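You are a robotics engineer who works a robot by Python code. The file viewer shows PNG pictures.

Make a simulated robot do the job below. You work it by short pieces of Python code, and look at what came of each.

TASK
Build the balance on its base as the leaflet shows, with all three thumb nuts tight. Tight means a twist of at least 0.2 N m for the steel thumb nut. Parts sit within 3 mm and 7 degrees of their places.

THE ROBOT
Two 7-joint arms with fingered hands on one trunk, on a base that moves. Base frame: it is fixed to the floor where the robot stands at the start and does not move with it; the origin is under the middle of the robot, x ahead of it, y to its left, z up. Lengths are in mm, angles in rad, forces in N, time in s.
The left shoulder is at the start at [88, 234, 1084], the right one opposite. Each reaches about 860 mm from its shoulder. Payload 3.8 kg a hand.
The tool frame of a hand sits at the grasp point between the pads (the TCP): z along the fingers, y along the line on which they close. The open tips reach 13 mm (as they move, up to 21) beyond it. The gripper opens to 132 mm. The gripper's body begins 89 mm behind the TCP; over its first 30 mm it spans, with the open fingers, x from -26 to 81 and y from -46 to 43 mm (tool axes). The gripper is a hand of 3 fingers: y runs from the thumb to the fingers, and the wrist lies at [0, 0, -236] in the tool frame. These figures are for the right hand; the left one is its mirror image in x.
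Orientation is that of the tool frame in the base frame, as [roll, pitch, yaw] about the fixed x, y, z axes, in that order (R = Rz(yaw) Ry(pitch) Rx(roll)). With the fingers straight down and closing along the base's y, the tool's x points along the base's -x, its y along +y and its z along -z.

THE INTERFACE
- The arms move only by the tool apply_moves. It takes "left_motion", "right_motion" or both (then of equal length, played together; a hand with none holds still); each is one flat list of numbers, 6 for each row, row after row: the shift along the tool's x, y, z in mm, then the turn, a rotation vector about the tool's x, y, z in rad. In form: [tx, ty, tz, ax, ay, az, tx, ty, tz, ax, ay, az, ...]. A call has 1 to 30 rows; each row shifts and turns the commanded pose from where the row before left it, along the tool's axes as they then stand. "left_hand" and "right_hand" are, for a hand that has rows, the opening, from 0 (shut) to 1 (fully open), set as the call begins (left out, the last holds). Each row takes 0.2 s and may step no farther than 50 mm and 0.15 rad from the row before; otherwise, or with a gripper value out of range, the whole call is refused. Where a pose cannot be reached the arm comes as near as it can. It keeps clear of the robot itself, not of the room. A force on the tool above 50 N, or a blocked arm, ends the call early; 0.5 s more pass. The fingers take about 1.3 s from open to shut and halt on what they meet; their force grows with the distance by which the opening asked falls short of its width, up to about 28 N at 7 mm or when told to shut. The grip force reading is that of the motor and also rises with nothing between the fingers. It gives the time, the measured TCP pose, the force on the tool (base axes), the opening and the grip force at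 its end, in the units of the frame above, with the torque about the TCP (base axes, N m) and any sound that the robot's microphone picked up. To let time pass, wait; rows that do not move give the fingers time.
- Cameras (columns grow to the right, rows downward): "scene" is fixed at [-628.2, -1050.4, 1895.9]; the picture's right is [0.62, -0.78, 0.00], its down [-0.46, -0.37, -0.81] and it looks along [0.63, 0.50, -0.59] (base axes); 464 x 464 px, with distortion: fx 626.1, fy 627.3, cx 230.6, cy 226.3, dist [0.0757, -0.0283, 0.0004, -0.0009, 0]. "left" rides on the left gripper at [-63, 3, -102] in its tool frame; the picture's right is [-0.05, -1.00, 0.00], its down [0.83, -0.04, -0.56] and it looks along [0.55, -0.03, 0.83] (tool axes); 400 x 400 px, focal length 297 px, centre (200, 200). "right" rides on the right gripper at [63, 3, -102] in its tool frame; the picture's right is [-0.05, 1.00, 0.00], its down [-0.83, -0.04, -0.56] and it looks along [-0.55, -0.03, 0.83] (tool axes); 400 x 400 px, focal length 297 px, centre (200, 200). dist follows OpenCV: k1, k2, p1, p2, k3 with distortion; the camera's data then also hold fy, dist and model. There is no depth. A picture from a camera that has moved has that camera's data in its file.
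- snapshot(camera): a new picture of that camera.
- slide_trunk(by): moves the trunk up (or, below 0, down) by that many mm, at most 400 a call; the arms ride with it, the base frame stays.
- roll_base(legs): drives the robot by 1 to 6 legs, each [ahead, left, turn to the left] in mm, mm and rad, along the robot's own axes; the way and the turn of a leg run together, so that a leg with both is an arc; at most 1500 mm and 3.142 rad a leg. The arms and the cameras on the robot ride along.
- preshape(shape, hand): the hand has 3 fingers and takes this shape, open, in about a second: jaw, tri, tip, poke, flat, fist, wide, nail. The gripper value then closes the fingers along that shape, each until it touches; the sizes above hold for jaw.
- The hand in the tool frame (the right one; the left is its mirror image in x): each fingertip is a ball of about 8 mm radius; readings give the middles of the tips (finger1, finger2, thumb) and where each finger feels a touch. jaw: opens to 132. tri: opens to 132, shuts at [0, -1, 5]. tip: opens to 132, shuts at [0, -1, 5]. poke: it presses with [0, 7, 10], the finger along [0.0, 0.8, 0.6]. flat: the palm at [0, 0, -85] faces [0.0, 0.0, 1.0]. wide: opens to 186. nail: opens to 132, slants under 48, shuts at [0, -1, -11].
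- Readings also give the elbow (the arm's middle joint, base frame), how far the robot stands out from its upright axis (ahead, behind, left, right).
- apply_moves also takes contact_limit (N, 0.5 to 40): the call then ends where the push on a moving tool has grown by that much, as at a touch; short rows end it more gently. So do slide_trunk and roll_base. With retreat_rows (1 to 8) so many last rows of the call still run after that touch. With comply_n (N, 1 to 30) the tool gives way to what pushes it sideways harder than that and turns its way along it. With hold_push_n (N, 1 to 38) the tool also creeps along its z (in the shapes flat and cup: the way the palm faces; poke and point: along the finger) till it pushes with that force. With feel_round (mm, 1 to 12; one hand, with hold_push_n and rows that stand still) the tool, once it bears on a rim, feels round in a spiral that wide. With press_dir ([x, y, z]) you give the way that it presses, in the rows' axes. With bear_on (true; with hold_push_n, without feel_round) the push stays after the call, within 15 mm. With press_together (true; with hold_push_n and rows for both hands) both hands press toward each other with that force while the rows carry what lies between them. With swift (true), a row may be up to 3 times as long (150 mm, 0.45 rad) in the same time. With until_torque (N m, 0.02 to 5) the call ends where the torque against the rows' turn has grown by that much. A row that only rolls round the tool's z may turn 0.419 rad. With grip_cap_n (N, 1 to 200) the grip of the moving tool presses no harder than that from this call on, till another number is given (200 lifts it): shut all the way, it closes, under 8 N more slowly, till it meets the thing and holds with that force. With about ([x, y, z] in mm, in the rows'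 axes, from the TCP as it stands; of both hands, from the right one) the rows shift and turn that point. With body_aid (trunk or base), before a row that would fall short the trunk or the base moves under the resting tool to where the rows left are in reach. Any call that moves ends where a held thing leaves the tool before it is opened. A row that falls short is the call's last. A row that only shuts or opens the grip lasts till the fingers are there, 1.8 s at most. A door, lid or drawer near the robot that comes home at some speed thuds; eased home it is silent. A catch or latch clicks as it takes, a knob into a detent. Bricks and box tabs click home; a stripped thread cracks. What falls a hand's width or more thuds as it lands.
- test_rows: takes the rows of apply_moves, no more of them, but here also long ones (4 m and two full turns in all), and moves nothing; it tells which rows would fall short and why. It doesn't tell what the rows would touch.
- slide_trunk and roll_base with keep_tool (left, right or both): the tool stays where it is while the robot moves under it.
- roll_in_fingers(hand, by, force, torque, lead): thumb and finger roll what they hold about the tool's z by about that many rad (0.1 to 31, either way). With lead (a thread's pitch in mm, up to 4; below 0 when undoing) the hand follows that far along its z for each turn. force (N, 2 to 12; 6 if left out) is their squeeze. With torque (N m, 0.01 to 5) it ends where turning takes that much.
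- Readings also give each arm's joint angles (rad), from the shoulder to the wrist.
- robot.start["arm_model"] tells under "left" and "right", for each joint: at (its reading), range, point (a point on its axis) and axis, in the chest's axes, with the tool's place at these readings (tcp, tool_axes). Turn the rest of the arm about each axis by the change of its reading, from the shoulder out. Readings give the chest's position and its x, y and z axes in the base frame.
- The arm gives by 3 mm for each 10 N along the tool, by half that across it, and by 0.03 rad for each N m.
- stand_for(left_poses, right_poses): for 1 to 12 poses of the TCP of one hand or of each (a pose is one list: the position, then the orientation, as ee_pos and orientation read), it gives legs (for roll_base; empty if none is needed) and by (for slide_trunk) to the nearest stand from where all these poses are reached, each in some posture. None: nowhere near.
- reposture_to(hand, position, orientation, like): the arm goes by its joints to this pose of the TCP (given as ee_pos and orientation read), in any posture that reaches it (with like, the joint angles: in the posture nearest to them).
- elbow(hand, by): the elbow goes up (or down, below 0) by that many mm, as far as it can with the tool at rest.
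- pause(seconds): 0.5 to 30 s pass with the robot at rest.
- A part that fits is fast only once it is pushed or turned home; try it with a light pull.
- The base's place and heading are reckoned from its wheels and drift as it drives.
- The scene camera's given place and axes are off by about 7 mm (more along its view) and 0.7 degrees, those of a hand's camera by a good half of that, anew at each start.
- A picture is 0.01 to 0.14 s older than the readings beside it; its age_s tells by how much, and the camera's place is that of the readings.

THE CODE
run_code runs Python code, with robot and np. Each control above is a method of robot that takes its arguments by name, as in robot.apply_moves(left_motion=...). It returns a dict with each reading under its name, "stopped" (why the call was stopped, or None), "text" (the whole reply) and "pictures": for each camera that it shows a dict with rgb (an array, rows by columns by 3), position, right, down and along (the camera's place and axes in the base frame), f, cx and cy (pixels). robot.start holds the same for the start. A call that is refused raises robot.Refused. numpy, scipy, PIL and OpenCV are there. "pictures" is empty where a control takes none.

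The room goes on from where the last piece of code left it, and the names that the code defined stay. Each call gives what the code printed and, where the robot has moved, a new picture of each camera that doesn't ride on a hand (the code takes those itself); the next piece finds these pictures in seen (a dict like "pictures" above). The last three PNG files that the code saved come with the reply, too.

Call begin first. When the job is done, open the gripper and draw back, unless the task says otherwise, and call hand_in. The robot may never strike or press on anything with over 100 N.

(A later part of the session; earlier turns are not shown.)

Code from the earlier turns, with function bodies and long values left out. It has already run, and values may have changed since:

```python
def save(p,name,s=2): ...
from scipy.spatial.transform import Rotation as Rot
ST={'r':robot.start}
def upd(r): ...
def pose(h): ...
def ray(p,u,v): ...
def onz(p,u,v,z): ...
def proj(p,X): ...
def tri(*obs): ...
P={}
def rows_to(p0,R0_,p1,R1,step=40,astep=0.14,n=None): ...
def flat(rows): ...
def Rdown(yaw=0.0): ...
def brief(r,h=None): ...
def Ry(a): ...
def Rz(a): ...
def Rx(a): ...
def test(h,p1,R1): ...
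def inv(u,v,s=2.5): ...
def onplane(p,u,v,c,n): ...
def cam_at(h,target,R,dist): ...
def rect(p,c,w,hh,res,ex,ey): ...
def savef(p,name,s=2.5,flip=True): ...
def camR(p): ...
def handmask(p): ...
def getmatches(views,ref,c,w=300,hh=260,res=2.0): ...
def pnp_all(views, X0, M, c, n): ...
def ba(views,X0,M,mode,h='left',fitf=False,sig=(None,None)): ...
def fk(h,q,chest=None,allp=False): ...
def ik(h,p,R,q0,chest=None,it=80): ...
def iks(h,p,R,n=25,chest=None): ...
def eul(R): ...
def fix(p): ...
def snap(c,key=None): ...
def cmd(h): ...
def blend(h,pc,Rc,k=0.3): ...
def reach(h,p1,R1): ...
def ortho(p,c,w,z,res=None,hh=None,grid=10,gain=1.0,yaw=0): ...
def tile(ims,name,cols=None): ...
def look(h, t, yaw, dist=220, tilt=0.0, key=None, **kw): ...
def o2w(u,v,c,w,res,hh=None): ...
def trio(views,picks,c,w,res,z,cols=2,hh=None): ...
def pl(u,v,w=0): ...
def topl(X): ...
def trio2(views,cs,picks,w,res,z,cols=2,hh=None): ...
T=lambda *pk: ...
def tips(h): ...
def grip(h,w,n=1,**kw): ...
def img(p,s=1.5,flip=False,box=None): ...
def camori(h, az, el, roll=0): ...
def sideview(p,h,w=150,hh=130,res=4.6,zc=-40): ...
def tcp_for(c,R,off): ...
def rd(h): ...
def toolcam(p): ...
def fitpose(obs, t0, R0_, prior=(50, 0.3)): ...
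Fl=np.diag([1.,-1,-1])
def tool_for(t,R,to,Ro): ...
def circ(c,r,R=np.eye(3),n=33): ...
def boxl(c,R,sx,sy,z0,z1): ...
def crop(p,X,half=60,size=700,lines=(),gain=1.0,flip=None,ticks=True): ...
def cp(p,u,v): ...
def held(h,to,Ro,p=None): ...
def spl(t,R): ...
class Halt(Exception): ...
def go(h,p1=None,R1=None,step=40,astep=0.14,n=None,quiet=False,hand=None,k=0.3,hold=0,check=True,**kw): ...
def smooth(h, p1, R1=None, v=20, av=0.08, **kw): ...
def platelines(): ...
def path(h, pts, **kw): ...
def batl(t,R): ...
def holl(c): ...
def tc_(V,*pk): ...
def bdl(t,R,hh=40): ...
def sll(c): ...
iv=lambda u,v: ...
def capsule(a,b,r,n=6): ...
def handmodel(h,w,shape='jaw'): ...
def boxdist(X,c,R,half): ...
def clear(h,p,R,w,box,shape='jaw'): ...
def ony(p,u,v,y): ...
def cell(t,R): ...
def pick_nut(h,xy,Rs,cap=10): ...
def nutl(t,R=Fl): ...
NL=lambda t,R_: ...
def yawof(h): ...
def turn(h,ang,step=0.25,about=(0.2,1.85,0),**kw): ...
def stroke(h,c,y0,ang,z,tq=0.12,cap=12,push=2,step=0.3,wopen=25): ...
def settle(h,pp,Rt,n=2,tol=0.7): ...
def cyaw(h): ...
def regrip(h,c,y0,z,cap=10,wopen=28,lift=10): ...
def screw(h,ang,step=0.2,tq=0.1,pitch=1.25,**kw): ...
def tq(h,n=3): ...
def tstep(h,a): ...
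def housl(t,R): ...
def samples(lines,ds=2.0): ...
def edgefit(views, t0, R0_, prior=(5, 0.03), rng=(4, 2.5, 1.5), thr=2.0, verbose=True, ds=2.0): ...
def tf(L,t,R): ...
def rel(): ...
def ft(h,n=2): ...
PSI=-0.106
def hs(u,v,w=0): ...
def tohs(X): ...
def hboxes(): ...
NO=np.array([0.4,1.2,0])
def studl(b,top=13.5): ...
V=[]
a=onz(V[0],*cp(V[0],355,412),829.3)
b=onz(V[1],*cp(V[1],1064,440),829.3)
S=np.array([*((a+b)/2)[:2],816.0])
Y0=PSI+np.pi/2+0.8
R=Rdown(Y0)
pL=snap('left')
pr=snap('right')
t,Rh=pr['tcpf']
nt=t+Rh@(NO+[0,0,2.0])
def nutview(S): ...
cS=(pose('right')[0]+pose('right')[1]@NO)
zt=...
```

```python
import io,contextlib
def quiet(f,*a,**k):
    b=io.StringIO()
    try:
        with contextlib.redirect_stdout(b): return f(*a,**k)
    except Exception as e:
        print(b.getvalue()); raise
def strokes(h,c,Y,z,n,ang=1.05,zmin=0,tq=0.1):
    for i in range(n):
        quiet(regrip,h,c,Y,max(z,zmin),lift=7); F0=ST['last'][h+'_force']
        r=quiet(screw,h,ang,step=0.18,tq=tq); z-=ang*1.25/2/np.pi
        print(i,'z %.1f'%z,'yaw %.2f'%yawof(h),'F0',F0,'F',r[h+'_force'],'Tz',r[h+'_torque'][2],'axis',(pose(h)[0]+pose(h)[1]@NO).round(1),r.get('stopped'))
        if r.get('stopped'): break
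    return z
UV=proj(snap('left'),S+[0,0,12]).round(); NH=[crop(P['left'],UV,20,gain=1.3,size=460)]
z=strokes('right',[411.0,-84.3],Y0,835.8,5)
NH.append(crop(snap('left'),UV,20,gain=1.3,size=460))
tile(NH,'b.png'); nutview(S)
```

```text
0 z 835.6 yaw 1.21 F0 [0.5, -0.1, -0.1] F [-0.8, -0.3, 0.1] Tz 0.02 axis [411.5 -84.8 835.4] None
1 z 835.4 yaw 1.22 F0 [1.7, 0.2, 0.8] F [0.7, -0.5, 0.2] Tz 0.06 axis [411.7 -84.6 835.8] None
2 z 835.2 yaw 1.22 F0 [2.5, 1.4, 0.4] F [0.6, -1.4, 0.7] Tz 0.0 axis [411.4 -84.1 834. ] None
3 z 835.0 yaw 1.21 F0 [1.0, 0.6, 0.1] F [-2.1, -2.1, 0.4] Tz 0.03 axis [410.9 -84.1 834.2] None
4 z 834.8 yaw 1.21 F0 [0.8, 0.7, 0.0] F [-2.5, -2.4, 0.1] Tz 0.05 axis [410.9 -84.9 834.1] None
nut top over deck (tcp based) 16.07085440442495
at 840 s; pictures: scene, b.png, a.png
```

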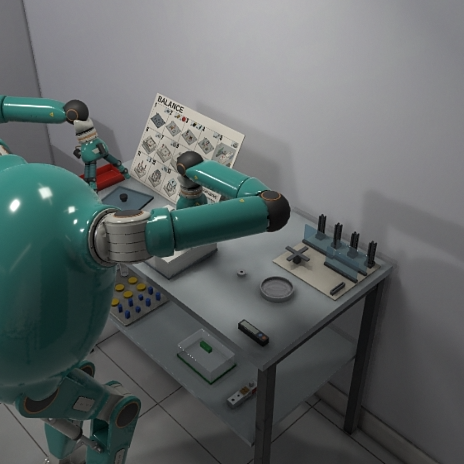

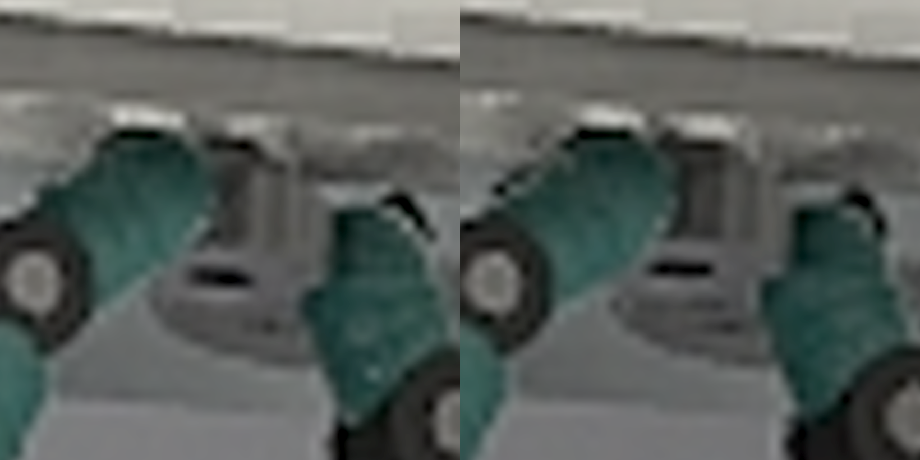

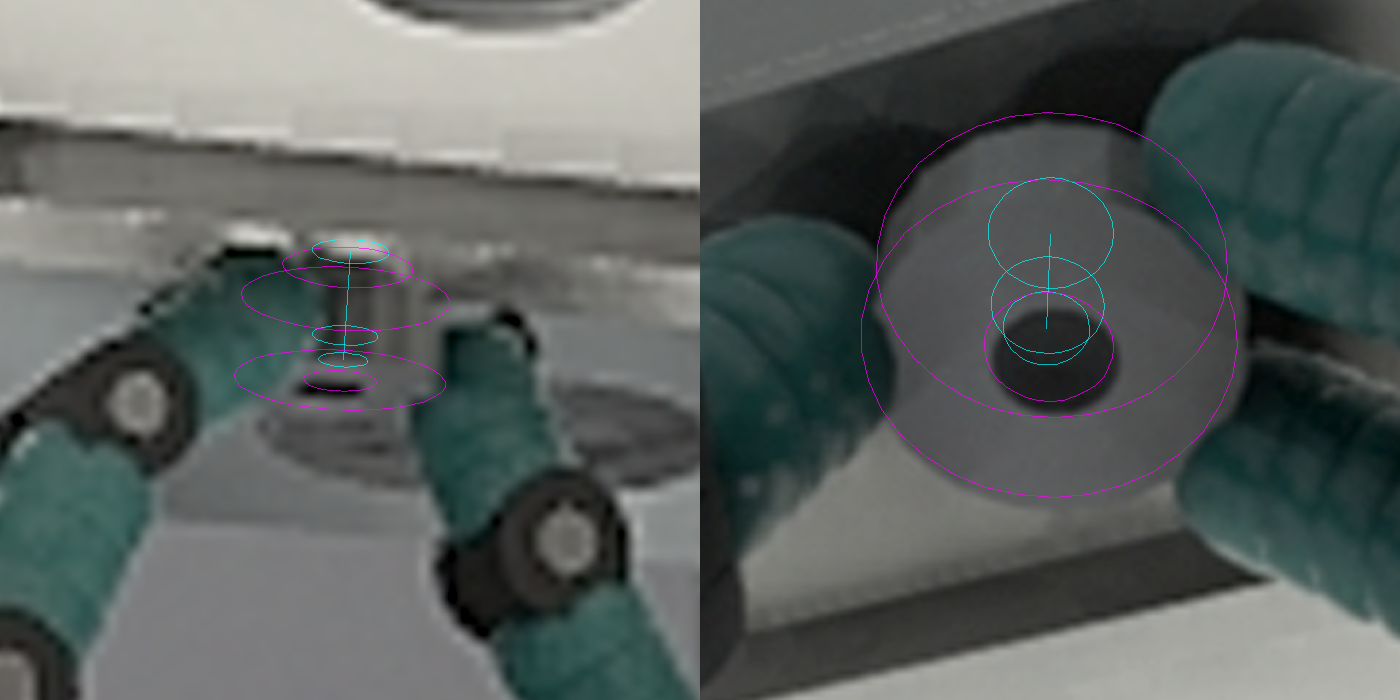

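```python
z=strokes('right',[411.0,-84.5],Y0,835.0,9,zmin=832)
NH.append(crop(snap('left'),UV,20,gain=1.3,size=460))
tile(NH,'b.png'); nutview(S)
```

```text
0 z 834.8 yaw 1.22 F0 [0.4, 0.8, 0.4] F [0.2, 0.2, 0.0] Tz 0.02 axis [411.4 -83.3 835.2] None
1 z 834.6 yaw 1.22 F0 [1.0, 1.2, -0.7] F [3.5, 1.1, 0.3] Tz 0.01 axis [410.6 -84.6 834.7] None
2 z 834.4 yaw 1.21 F0 [0.4, 0.8, 0.7] F [-0.7, -0.7, 0.0] Tz 0.04 axis [411.4 -84.4 833.3] None
3 z 834.2 yaw 1.21 F0 [0.3, 0.0, -0.3] F [-0.8, -1.5, -0.4] Tz 0.03 axis [411.  -84.2 833.8] None
4 z 834.0 yaw 1.21 F0 [0.2, -0.4, -0.9] F [-0.2, -0.5, -0.6] Tz 0.02 axis [411.  -84.3 834.4] None
5 z 833.7 yaw 1.21 F0 [1.1, 1.2, -0.7] F [-0.3, -1.1, 0.2] Tz 0.01 axis [410.8 -84.6 833.8] None
6 z 833.5 yaw 1.21 F0 [1.8, 0.3, 0.2] F [-0.3, -0.1, 0.0] Tz 0.0 axis [411.4 -84.9 833.4] None
7 z 833.3 yaw 1.21 F0 [-0.4, -0.4, 0.8] F [-1.2, -1.7, -0.1] Tz 0.02 axis [410.5 -83.4 834.6] None
8 z 833.1 yaw 1.22 F0 [0.8, 0.4, 0.0] F [-2.5, -2.1, 0.1] Tz 0.04 axis [410.4 -84.6 833. ] None
nut top over deck (tcp based) 15.321429558399132
at 908 s; pictures: scene, b.png, a.png
```

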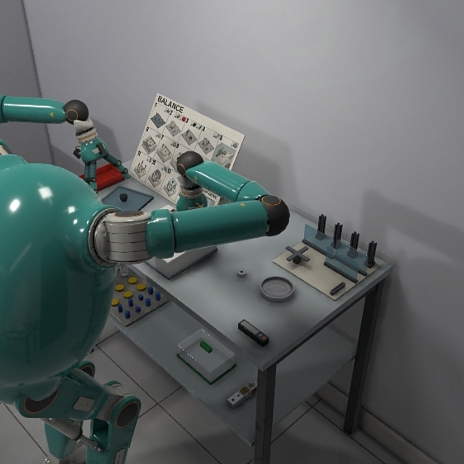

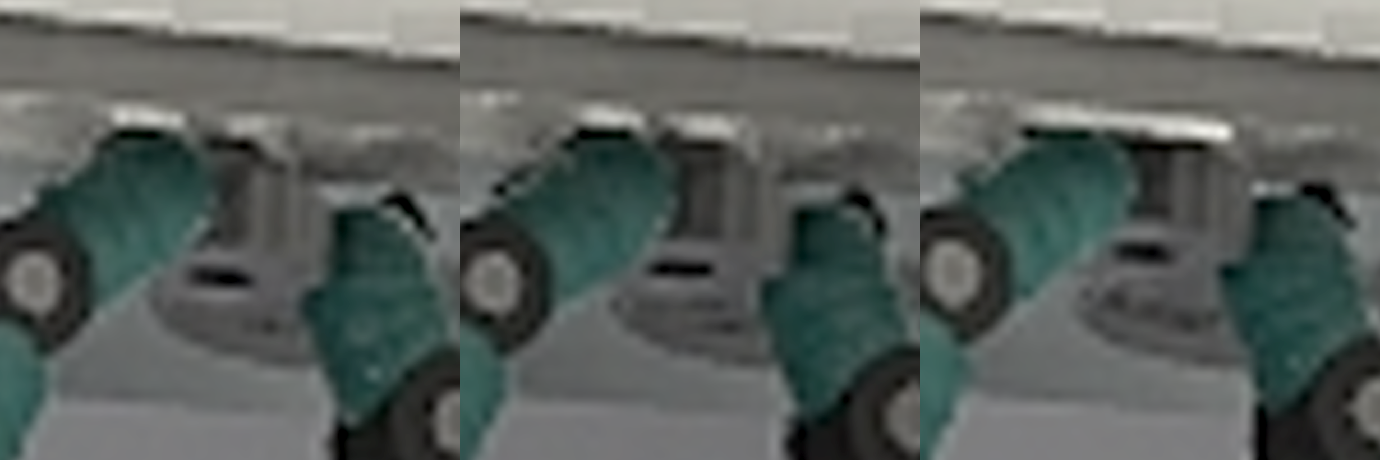

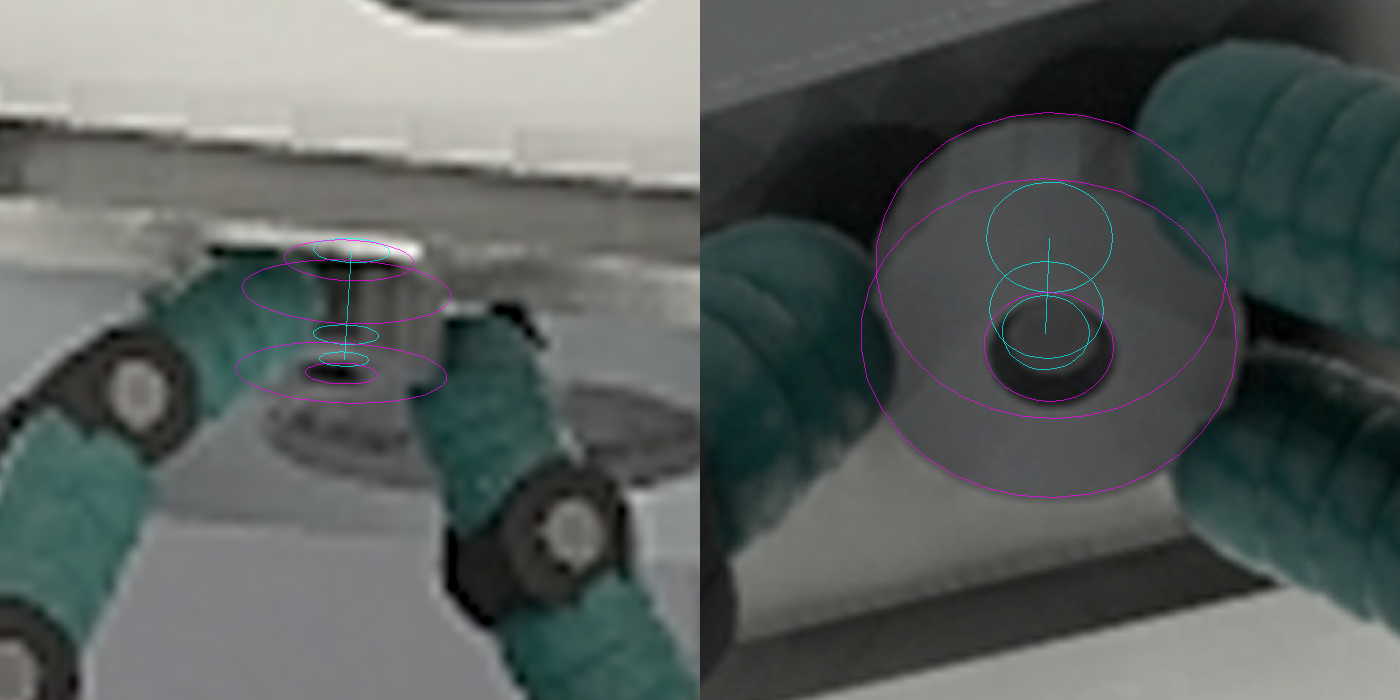

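```python
z=strokes('right',[411.0,-84.4],Y0,833.1,9,zmin=832)
NH.append(crop(snap('left'),UV,20,gain=1.3,size=460))
tile(NH[-3:],'b.png'); nutview(S)
```

```text
0 z 832.9 yaw 1.21 F0 [-0.6, 0.7, -0.3] F [-0.4, 0.8, -0.6] Tz 0.03 axis [410.8 -83.7 832.4] None
1 z 832.7 yaw 1.21 F0 [1.4, 1.9, 0.5] F [2.1, 1.6, 0.6] Tz 0.01 axis [411.1 -84.8 832. ] None
2 z 832.5 yaw 1.21 F0 [1.2, 0.2, -0.3] F [-0.7, 0.2, 0.6] Tz 0.03 axis [411.4 -85.8 832.8] None
3 z 832.3 yaw 1.22 F0 [0.1, 0.5, 0.1] F [-0.5, -0.3, -0.1] Tz 0.03 axis [411.8 -83.6 832.4] None
4 z 832.1 yaw 1.21 F0 [0.6, 0.9, -0.6] F [1.4, 2.5, -0.9] Tz 0.02 axis [410.6 -84.2 832. ] None
5 z 831.8 yaw 1.22 F0 [0.5, 0.3, 0.3] F [-0.1, 0.5, -0.2] Tz 0.02 axis [410.9 -84.4 831.9] None
6 z 831.6 yaw 1.22 F0 [1.5, 1.2, 0.4] F [3.1, 2.0, 0.1] Tz 0.01 axis [411.6 -83.2 832.6] None
7 z 831.4 yaw 1.21 F0 [2.7, 1.4, 0.4] F [2.1, -0.2, -0.2] Tz 0.04 axis [409.9 -84.3 831.9] None
8 z 831.2 yaw 1.73 F0 [0.2, 0.2, 0.5] F [0.2, -0.8, -0.3] Tz 0.06 axis [410.7 -85.5 832.1] stopped in row 4 (right hand): the torque grew by the amount asked; the commanded pose is now the measured one
nut top over deck (tcp based) 14.322946569374153
at 975 s; pictures: scene, b.png, a.png
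```

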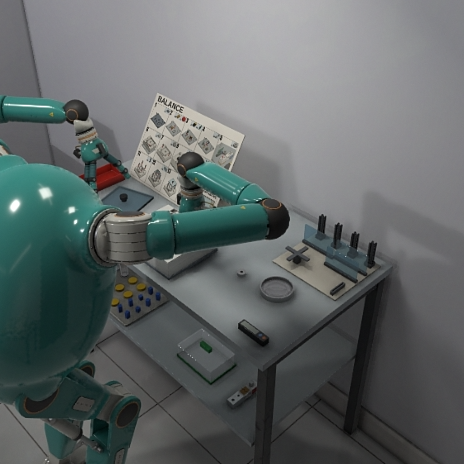

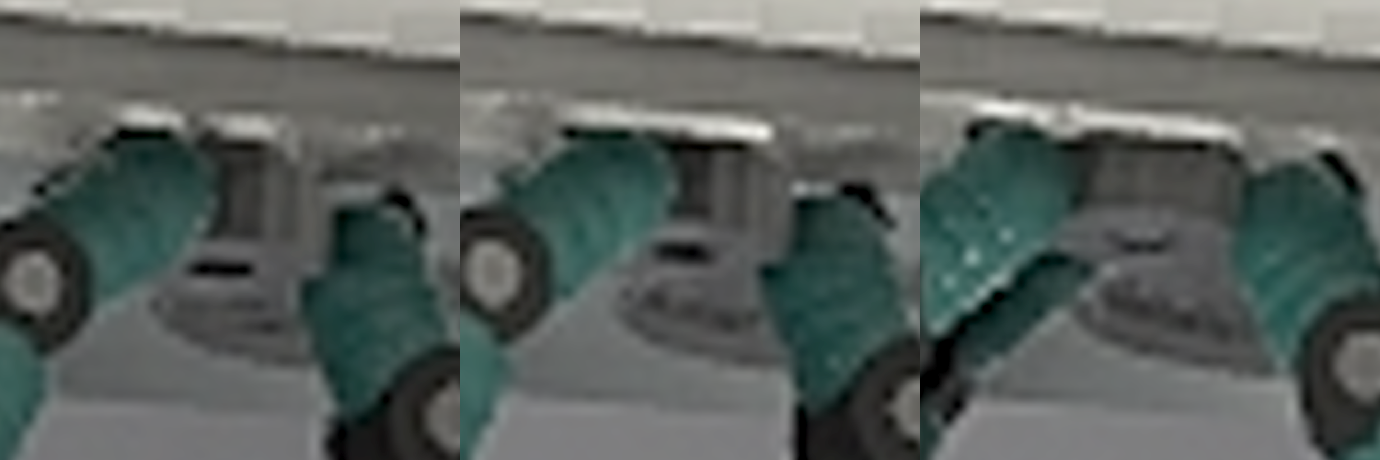

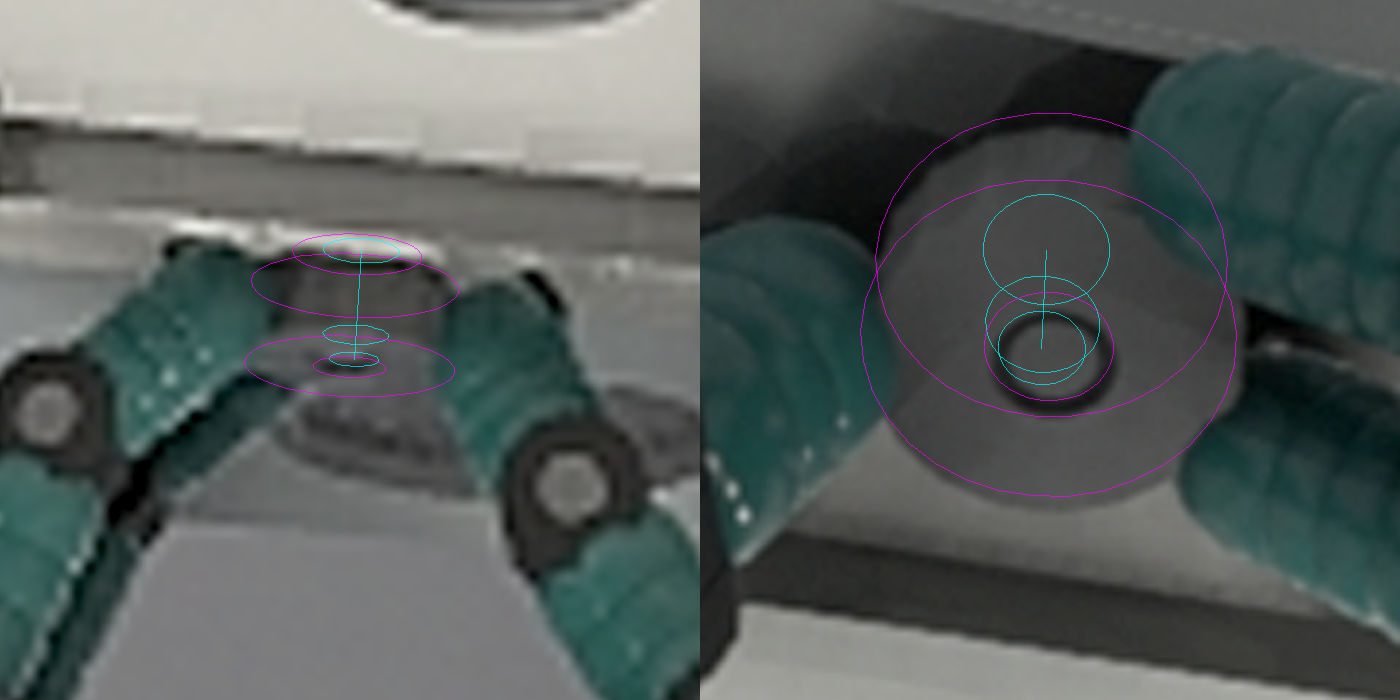

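```python
regrip('right',[411.0,-84.4],Y0,831.7,lift=7)
grip('right',0,n=3,grip_cap_n=28); rd('right')
print(tq('right'))
for i in range(10):
    T=tstep('right',0.1)
    if T>0.28 or np.linalg.norm(ST['last']['right_force'])>7: break
```

```text
settled [ 0.533  0.025 -0.5  ]
regrip tips [[11.9, 16.0, 5.1], [-12.1, 16.7, 4.2], [-0.1, -17.4, 4.0]] touch [[8.7, 12.0, 5.6], [-9.3, 11.5, 4.1], [-0.9, -10.7, 4.0]] w 16.0 gf 9.9 F [-0.3, 1.2, 0.4] T [0.01, 0.03, -0.03] pos [412.3, -83.2, 831.1]
tips [[11.9, 16.0, 5.1], [-12.4, 14.0, 4.1], [0.0, -16.0, 4.4]] touch [[8.4, 12.3, 4.7], [-8.2, 10.4, 5.6], [-0.5, -11.6, 4.4]] w 16.4 gf 28.4 F [0.3, 1.3, -0.2] T [-0.02, 0.01, -0.03] pos [412.3, -83.0, 830.7]
[-0.017  0.01  -0.017]
yaw 2.168 Tz 0.120 F [-0.3, 1.6, 0.0] gf 28.6 []
yaw 2.076 Tz 0.145 F [-1.3, 2.9, 0.0] gf 28.2 []
yaw 1.976 Tz 0.175 F [-1.3, 1.6, 0.1] gf 28.4 []
yaw 1.875 Tz 0.200 F [0.5, -0.3, 0.0] gf 27.8 []
yaw 1.774 Tz 0.185 F [2.9, 1.4, 0.1] gf 27.9 []
yaw 1.677 Tz 0.240 F [0.9, -0.4, 0.6] gf 28.1 []
yaw 1.576 Tz 0.235 F [0.4, -0.8, 0.2] gf 28.4 []
yaw 1.477 Tz 0.275 F [0.0, 0.2, -0.5] gf 28.0 []
yaw 1.375 Tz 0.320 F [0.3, 1.0, -0.9] gf 28.2 []
at 999 s; pictures: scene
```

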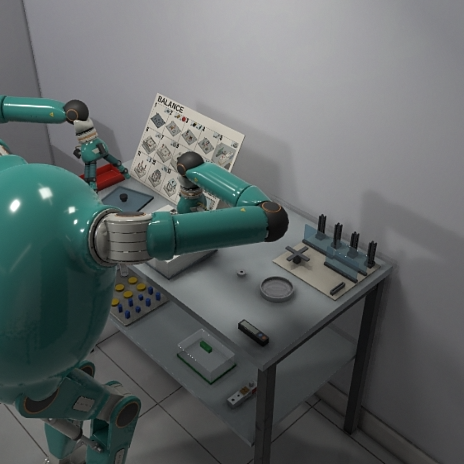

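```python
print(tq('right',6))
tstep('right',-0.04)
grip('right',30,n=1); rd('right')
go('right',cmd('right')[0]+[0,0,15],step=5,quiet=True)
smooth('right',cmd('right')[0]+[0,0,45])
pr=snap('right'); im1=crop(pr,S+[0,0,10],80,gain=1.2)
Rs=Rdown(PSI+np.pi/2)
smooth('right',[448.3,-231.4,880],Rs,v=25)
grip('right',38,n=1)
smooth('right',tcp_for([448.3,-231.9,795],Rs,[0,1,0]),Rs)
pr=snap('right')
t,R=edgefit([(pr,nutl(np.zeros(3),np.eye(3))[:2])],np.array([448.3,-231.9,764]),np.eye(3),prior=(np.array([3,3,0.05]),0.001),ds=1)
print(t-pr['tcpf'][0])
tile([im1,crop(pr,t,50,lines=[nutl(t,np.eye(3))])],'a.png')
```

```text
[-0.017  0.022  0.313]
yaw 1.414 Tz 0.165 F [0.5, 1.7, -0.2] gf 28.1 []
tips [[11.4, 23.5, 6.1], [-11.5, 23.1, 5.4], [0.6, -23.9, 3.8]] touch None w 29.7 gf 0.0 F [-0.5, 1.2, -0.2] T [0.0, 0.01, 0.01] pos [412.2, -83.7, 833.3]
right pos [412.9, -82.6, 892.5] ori [-3.138, -0.002, -1.734] F [0.4, 0.3, -0.4] T [0.01, 0.02, -0.02] w 29.7 gf 0.1
right pos [448.6, -231.6, 879.3] ori [3.14, 0.0, -1.678] F [-0.3, -0.1, 0.0] T [0.01, -0.02, -0.04] w 29.7 gf 0.0
right pos [450.6, -230.6, 795.8] ori [-3.142, -0.001, -1.678] F [0.6, -0.1, 0.1] T [0.0, 0.0, -0.02] w 37.1 gf 0.1
edgefit [ 448.906 -231.869  764.001] [ 0. -0. -0.] n 87 med 0.14
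[ -1.173  -0.969 -31.139]
at 1012 s; pictures: scene, a.png
```

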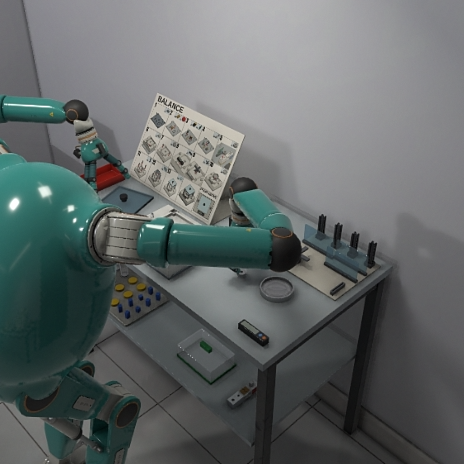

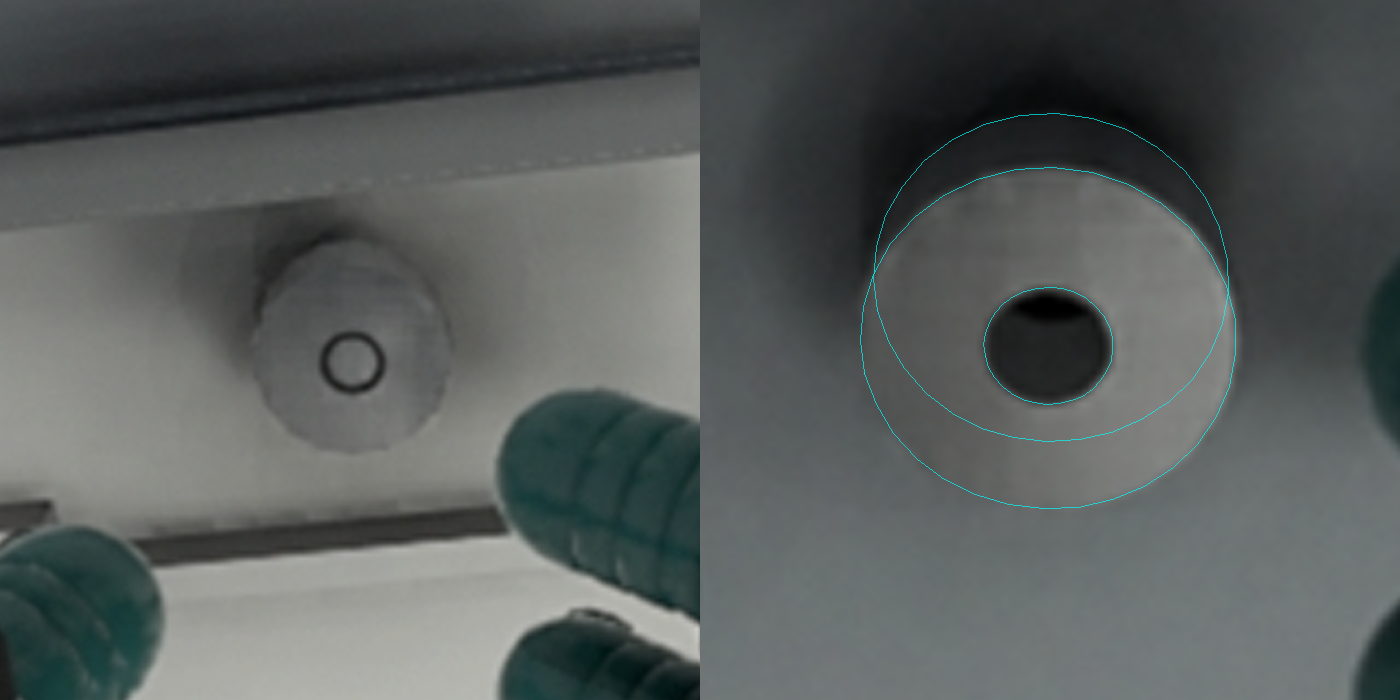

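```python
ph=pick_nut('right',(448.6,-231.7),Rs)
t0,R0h=ph['tcpf']
t,R=edgefit([(ph,nutl(np.zeros(3),np.eye(3))[:2])],t0+R0h@[0.2,1.85,1],R0h@Fl,prior=(np.array([2,2,1]),0.03),ds=1)
print('in tool',R0h.T@(t-t0),Rot.from_matrix(R0h.T@R@Fl.T).as_rotvec())
im1=crop(ph,t,60,lines=[nutl(t,R)])
smooth('right',[448,-231,885],v=15)
S=hs(15,90,0)+[-0.5,-0.5,0]; print(S)
for yw in (0.65,1.2,1.75,4.35,5.4):
    print(yw,reach('right',S+[0,0,17],Rdown(yw))) if yw<3 else None
tile([im1],'a.png')
```

```text
right pos [450.3, -231.9, 765.0] ori [-3.142, -0.001, -1.678] F [0.5, -0.3, -0.6] T [-0.01, 0.01, -0.01] w 37.1 gf 0.1
tips [[12.2, 17.0, 6.1], [-12.1, 16.2, 4.9], [0.0, -18.9, 4.2]] touch [[8.4, 12.7, 5.8], [-6.7, 11.3, 4.7], [1.0, -11.5, 4.8]] w 18.0 gf 4.2 F [0.7, -0.2, -0.2] T [-0.01, 0.03, 0.01] pos [450.3, -231.8, 765.1]
tips [[12.8, 16.4, 5.1], [-12.3, 16.3, 5.3], [0.0, -16.8, 3.4]] touch [[7.9, 11.9, 5.3], [-6.9, 12.0, 5.1], [0.8, -11.1, 4.6]] w 17.2 gf 9.5 F [0.7, -0.1, -0.4] T [-0.03, 0.01, -0.03] pos [450.3, -231.7, 765.0]
right pos [450.6, -232.6, 779.3] ori [3.141, 0.0, -1.679] F [0.8, -0.5, -0.4] T [0.0, 0.01, 0.01] w 17.7 gf 9.8
tips [[12.8, 16.4, 5.1], [-12.3, 16.3, 5.3], [0.0, -16.8, 3.4]] touch [[8.2, 12.4, 5.0], [-7.6, 11.8, 5.2], [0.9, -11.7, 3.3]] w 17.7 gf 9.8 F [0.8, -0.5, -0.4] T [0.0, 0.01, 0.01] pos [450.6, -232.6, 779.3]
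edgefit [ 448.154 -232.922  778.571] [ 0.018 -0.002  0.001] n 88 med 0.15
in tool [0.804 1.838 0.488] [ 0.    -0.019 -0.001]
right pos [447.0, -230.3, 883.6] ori [-3.14, 0.0, -1.678] F [-0.3, -0.3, -2.1] T [0.02, -0.04, 0.02] w 17.7 gf 9.5
[430.538  94.708 816.   ]
0.65 (True, 'every row is in reach')
1.2 (True, 'every row is in reach')
1.75 (True, 'every row is in reach')
at 1020 s; pictures: scene, a.png
```

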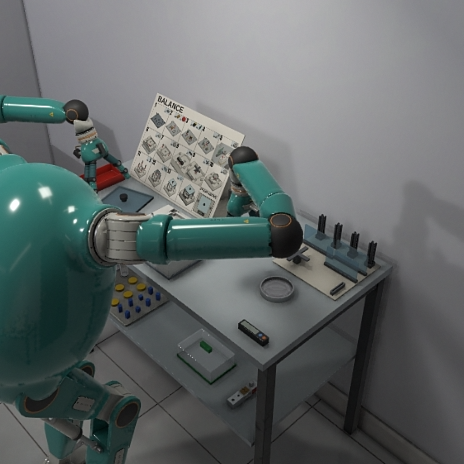

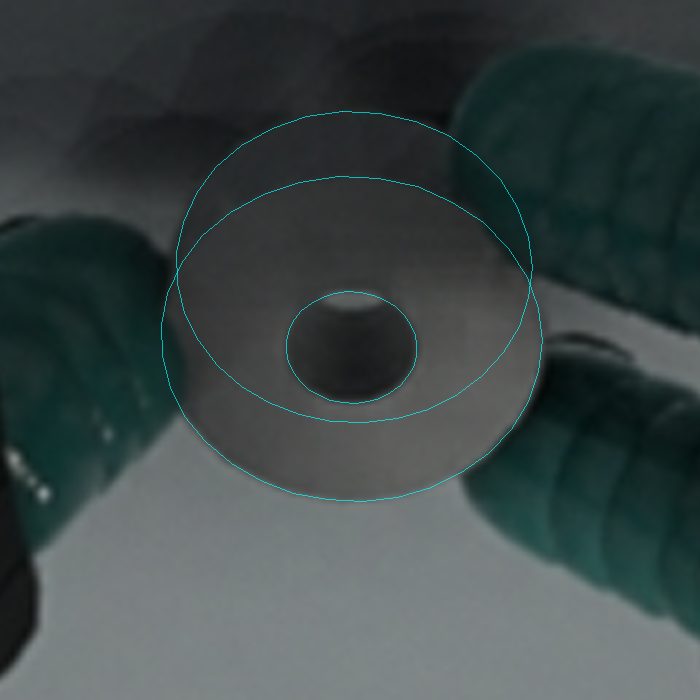

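```python
NO=np.array([0.4,1.8,0])
V=[]
for yw in (0.7,1.72):
    R=Rdown(yw); smooth('right',tcp_for(S+[0,0,70],R,NO),R,v=18); V.append(snap('right')); print(ST['r']['right_joints'] if 'right_joints' in ST['r'] else [k for k in ST['r'] if 'joint' in k])
pL=snap('left')
tile([crop(V[0],S,30,lines=[studl(S)],gain=1.3),crop(V[1],S,30,lines=[studl(S)],gain=1.3),crop(pL,S,30,lines=[studl(S)]),crop(pL,[200,200],200)],'a.png',2)
```

```text
right pos [430.8, 92.0, 886.9] ori [-3.138, -0.002, -2.441] F [0.6, -0.1, -0.2] T [0.01, 0.02, -0.03] w 17.7 gf 10.1
['left_joint angles', 'right_joint angles', "left joints allow a turn about the tool's z of", "right joints allow a turn about the tool's z of"]
right pos [432.4, 94.4, 888.7] ori [-3.14, 0.0, -1.423] F [0.4, 0.6, -0.6] T [0.0, 0.04, 0.01] w 17.7 gf 9.7
['left_joint angles', 'right_joint angles', "left joints allow a turn about the tool's z of", "right joints allow a turn about the tool's z of"]
at 1031 s; pictures: scene, a.png
```

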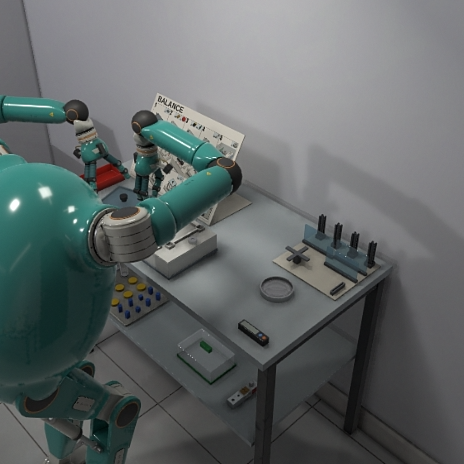

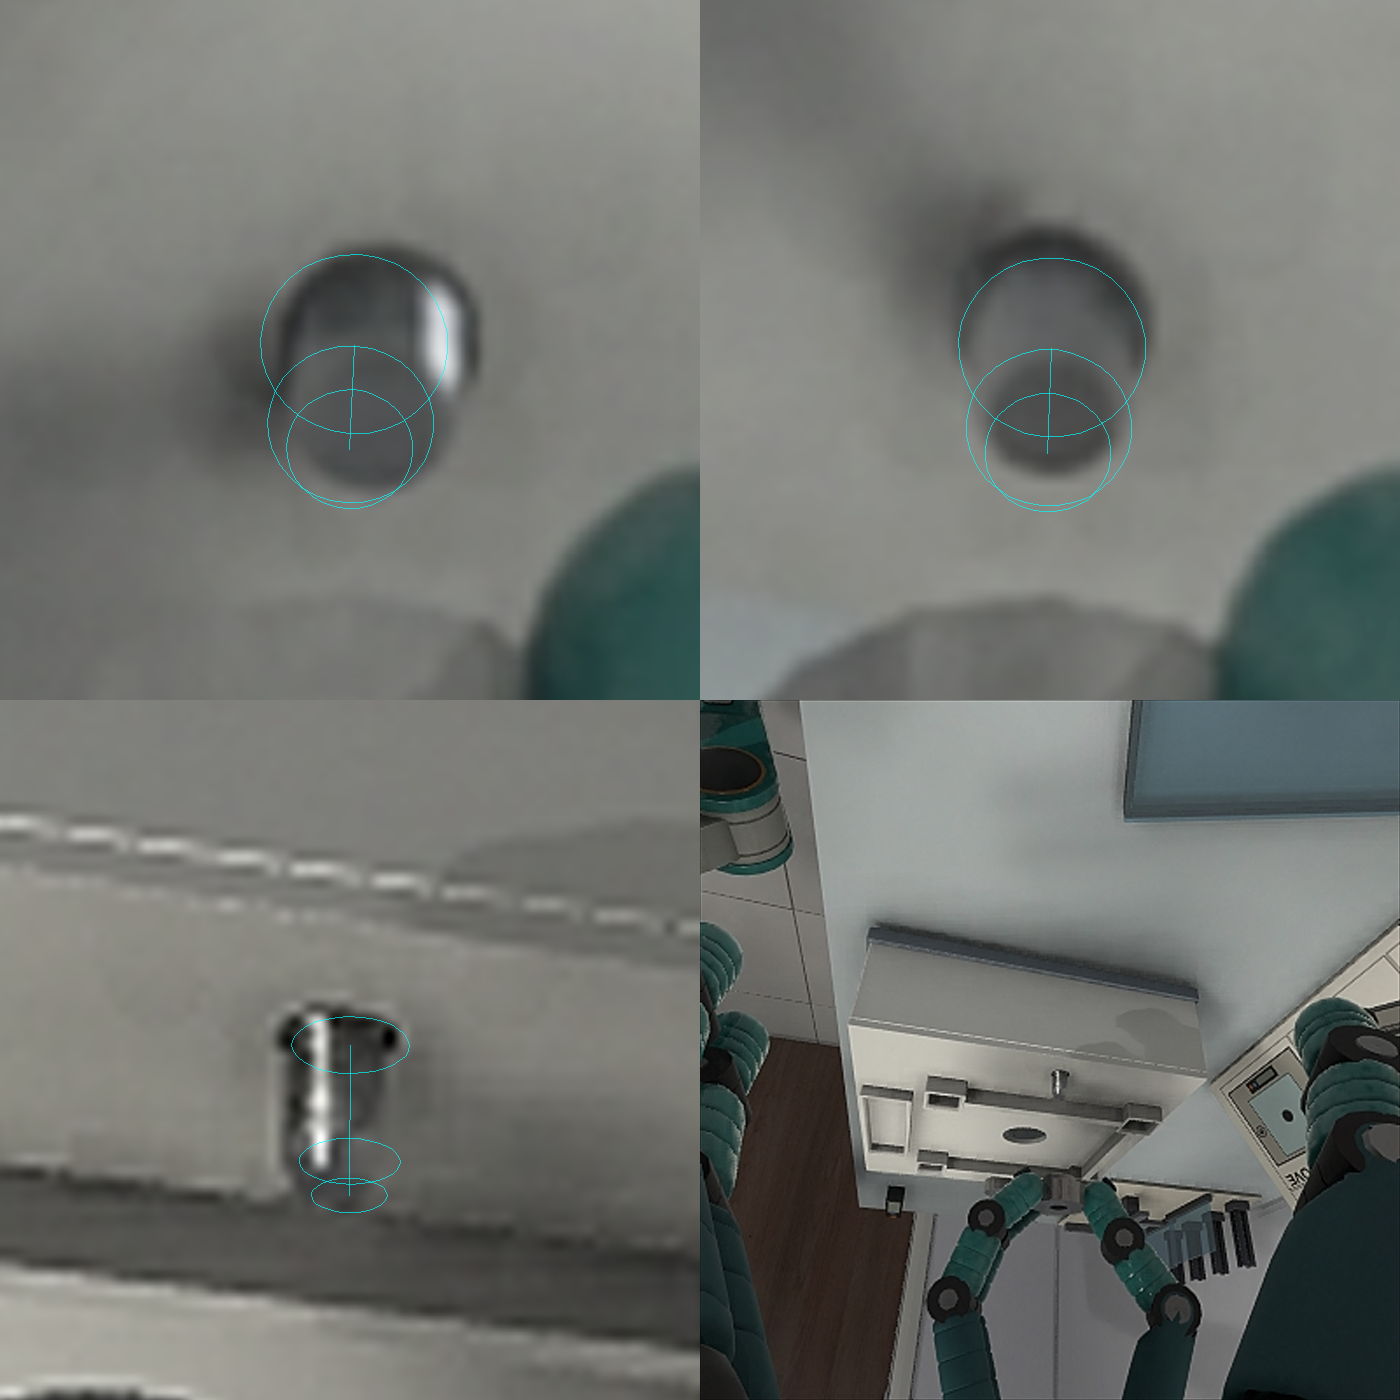

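```python
a=onz(V[0],*cp(V[0],372,430),829.3); b=onz(V[1],*cp(V[1],1054,418),829.3); print(a,b)
S=np.array([*((a+b)/2)[:2],816.0]); print(S)
Y0=PSI+np.pi/2+0.25; R=Rdown(Y0)
smooth('right',tcp_for(S+[0,0,42],R,NO),R,v=10)
settle('right',tcp_for(S+[0,0,33],R,NO),R)
nutview(S)
```

```text
[429.168  94.989 829.3  ] [430.408  92.987 829.3  ]
[429.788  93.988 816.   ]
right pos [430.3, 95.3, 857.7] ori [-3.14, 0.0, -1.423] F [0.4, -0.4, -1.5] T [0.0, -0.02, 0.0] w 17.7 gf 10.1
settled [-0.512  0.158  1.   ]
nut top over deck (tcp based) 30.973986148999415
at 1033 s; pictures: scene, a.png
```

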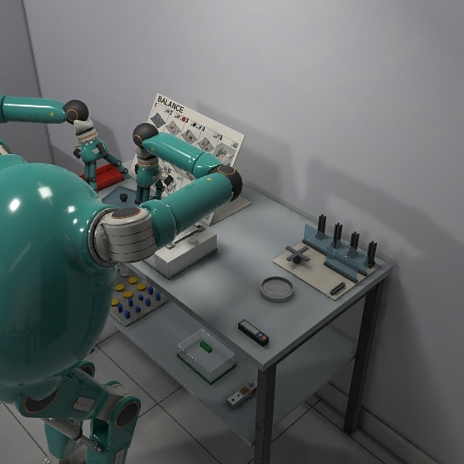

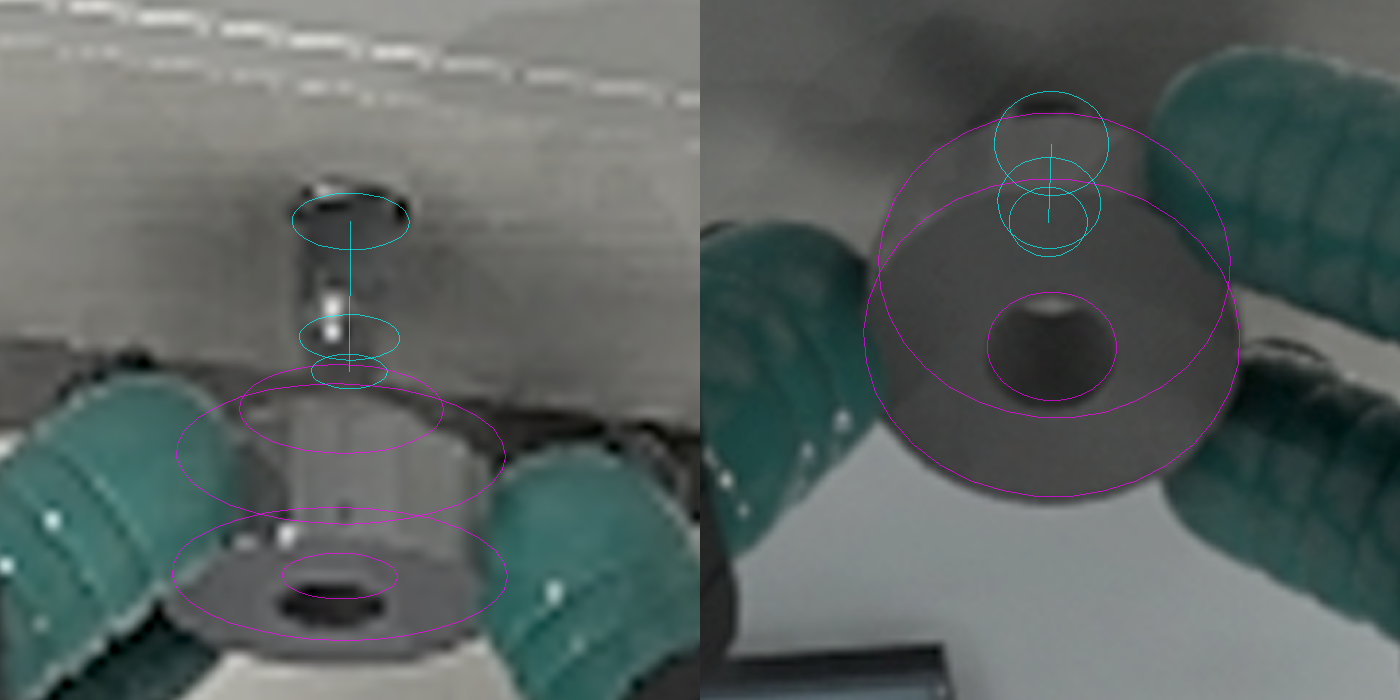

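```python
go('right',cmd('right')[0]+[0.9,0.4,0],k=0,quiet=True,hold=1)
r=go('right',cmd('right')[0]+[0,0,-17],step=1.5,contact_limit=2.5,k=0); rd('right')
print(pose('right')[0]+pose('right')[1]@NO)
nutview(S)
```

```text
right pos [432.9, 95.4, 835.5] ori [3.141, 0.0, -1.423] F [-0.5, 1.7, 1.2] T [-0.01, -0.01, 0.01] w 17.7 gf 9.5
STOPPED: stopped in row 12 (right hand): the force on the tool changed by as much as was asked; the commanded pose now lies on the row's line, as far along as the tool got
tips [[11.4, 16.1, 4.9], [-12.3, 16.3, 5.3], [0.0, -16.8, 3.4]] touch [[7.8, 12.0, 4.8], [-6.7, 12.6, 5.2], [0.0, -10.5, 3.7]] w 17.7 gf 9.5 F [-0.5, 1.7, 1.2] T [-0.01, -0.01, 0.01] pos [432.9, 95.4, 835.5]
  > stopped in row 12 (right hand): the force on the tool changed by as much as was asked; the commanded pose now lies on the row's line, as far along as the tool got
[431.179  94.739 835.501]
nut top over deck (tcp based) 17.03682953025168
at 1037 s; pictures: scene, a.png
```

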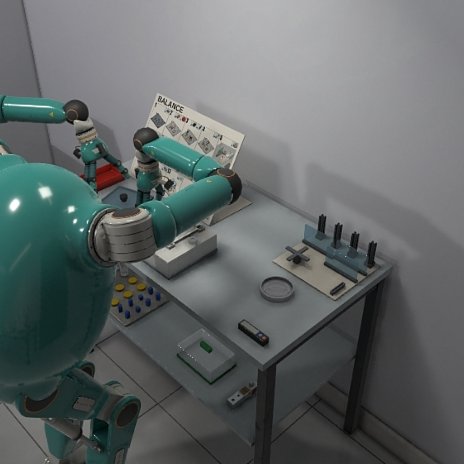

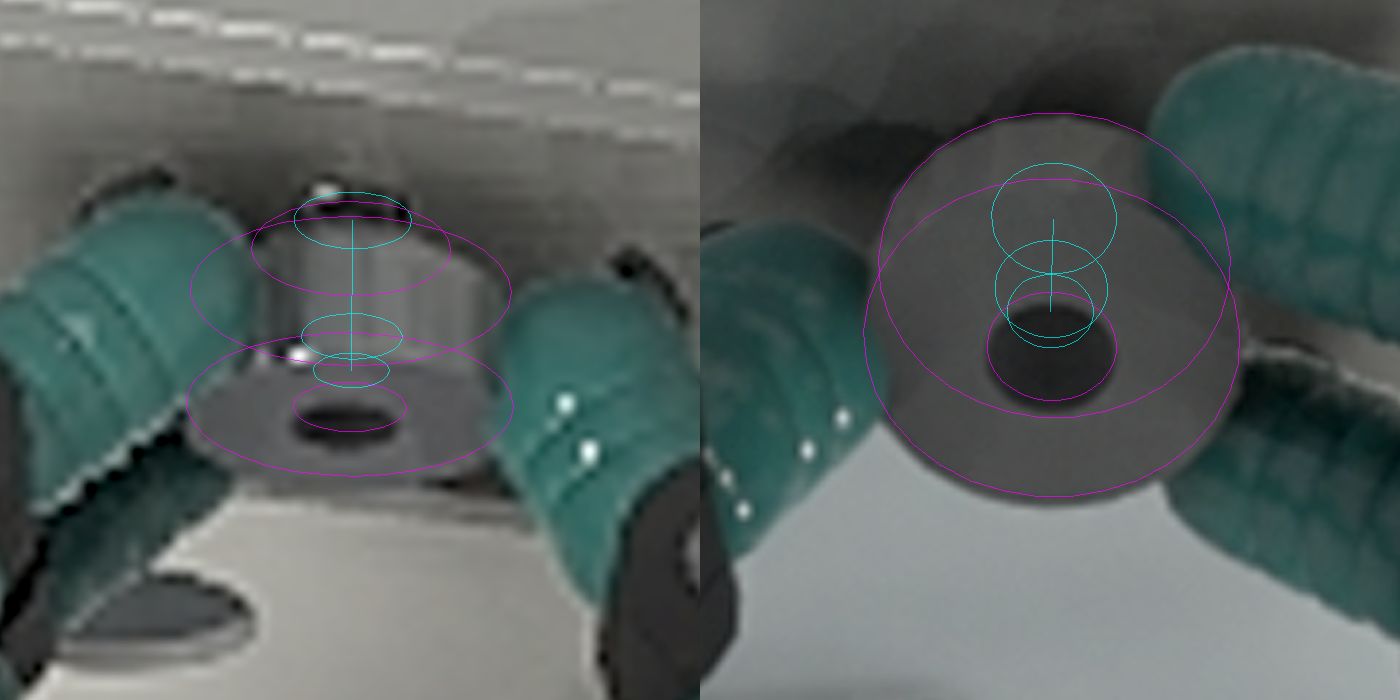

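```python
go('right',cmd('right')[0]+[0,0.4,0],k=0,quiet=True,hold=1)
r=screw('right',1.05,step=0.18); print(pose('right')[0]+pose('right')[1]@NO)
UV=proj(snap('left'),S+[0,0,12]).round(); NH=[crop(P['left'],UV,25,gain=1.3,size=460)]
NO=np.array([0.3,1.5,0])
z=strokes('right',[430.6,94.8],Y0,836.4,8,zmin=832)
NH.append(crop(snap('left'),UV,25,gain=1.3,size=460))
tile(NH,'b.png'); nutview(S)
```

```text
yaw 0.67 tips [[11.4, 16.1, 4.9], [-12.3, 16.3, 5.3], [0.0, -16.8, 3.4]] touch [[8.3, 11.8, 4.4], [-6.9, 11.9, 5.0], [0.0, -11.1, 4.1]] w 17.6 gf 9.9 F [0.6, -0.7, -0.1] T [0.04, -0.03, 0.07] pos [432.9, 93.9, 836.0]
[431.474  95.069 836.003]
0 z 836.2 yaw 0.66 F0 [0.1, 0.4, 1.0] F [1.5, -1.3, 1.0] Tz 0.03 axis [430.2  95.2 836. ] None
1 z 836.0 yaw 0.66 F0 [-0.2, 0.7, 0.2] F [-0.9, 0.2, 0.4] Tz 0.04 axis [430.7  93.9 836.2] None
2 z 835.8 yaw 0.66 F0 [0.7, 1.2, -0.3] F [-0.8, -0.9, 0.2] Tz 0.03 axis [431.   94.3 836.1] None
3 z 835.6 yaw 0.66 F0 [0.8, 0.8, 0.1] F [-0.5, -0.5, 0.6] Tz 0.01 axis [430.5  95.2 836. ] None
4 z 835.4 yaw 0.66 F0 [0.1, -0.6, -1.0] F [-1.5, -1.3, -0.4] Tz 0.05 axis [430.4  94.9 834.7] None
5 z 835.1 yaw 0.66 F0 [0.8, 0.4, 0.3] F [0.7, -1.4, 0.3] Tz 0.03 axis [431.5  95.2 834.8] None
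6 z 834.9 yaw 0.66 F0 [-0.6, 0.5, -0.7] F [-1.0, 0.3, 0.3] Tz 0.02 axis [430.2  95.8 834.2] None
7 z 834.7 yaw 0.67 F0 [0.4, 1.2, -0.2] F [0.4, -0.7, -1.1] Tz 0.05 axis [430.7  94.3 834.5] None
nut top over deck (tcp based) 16.43426899429528
at 1098 s; pictures: scene, b.png, a.png
```

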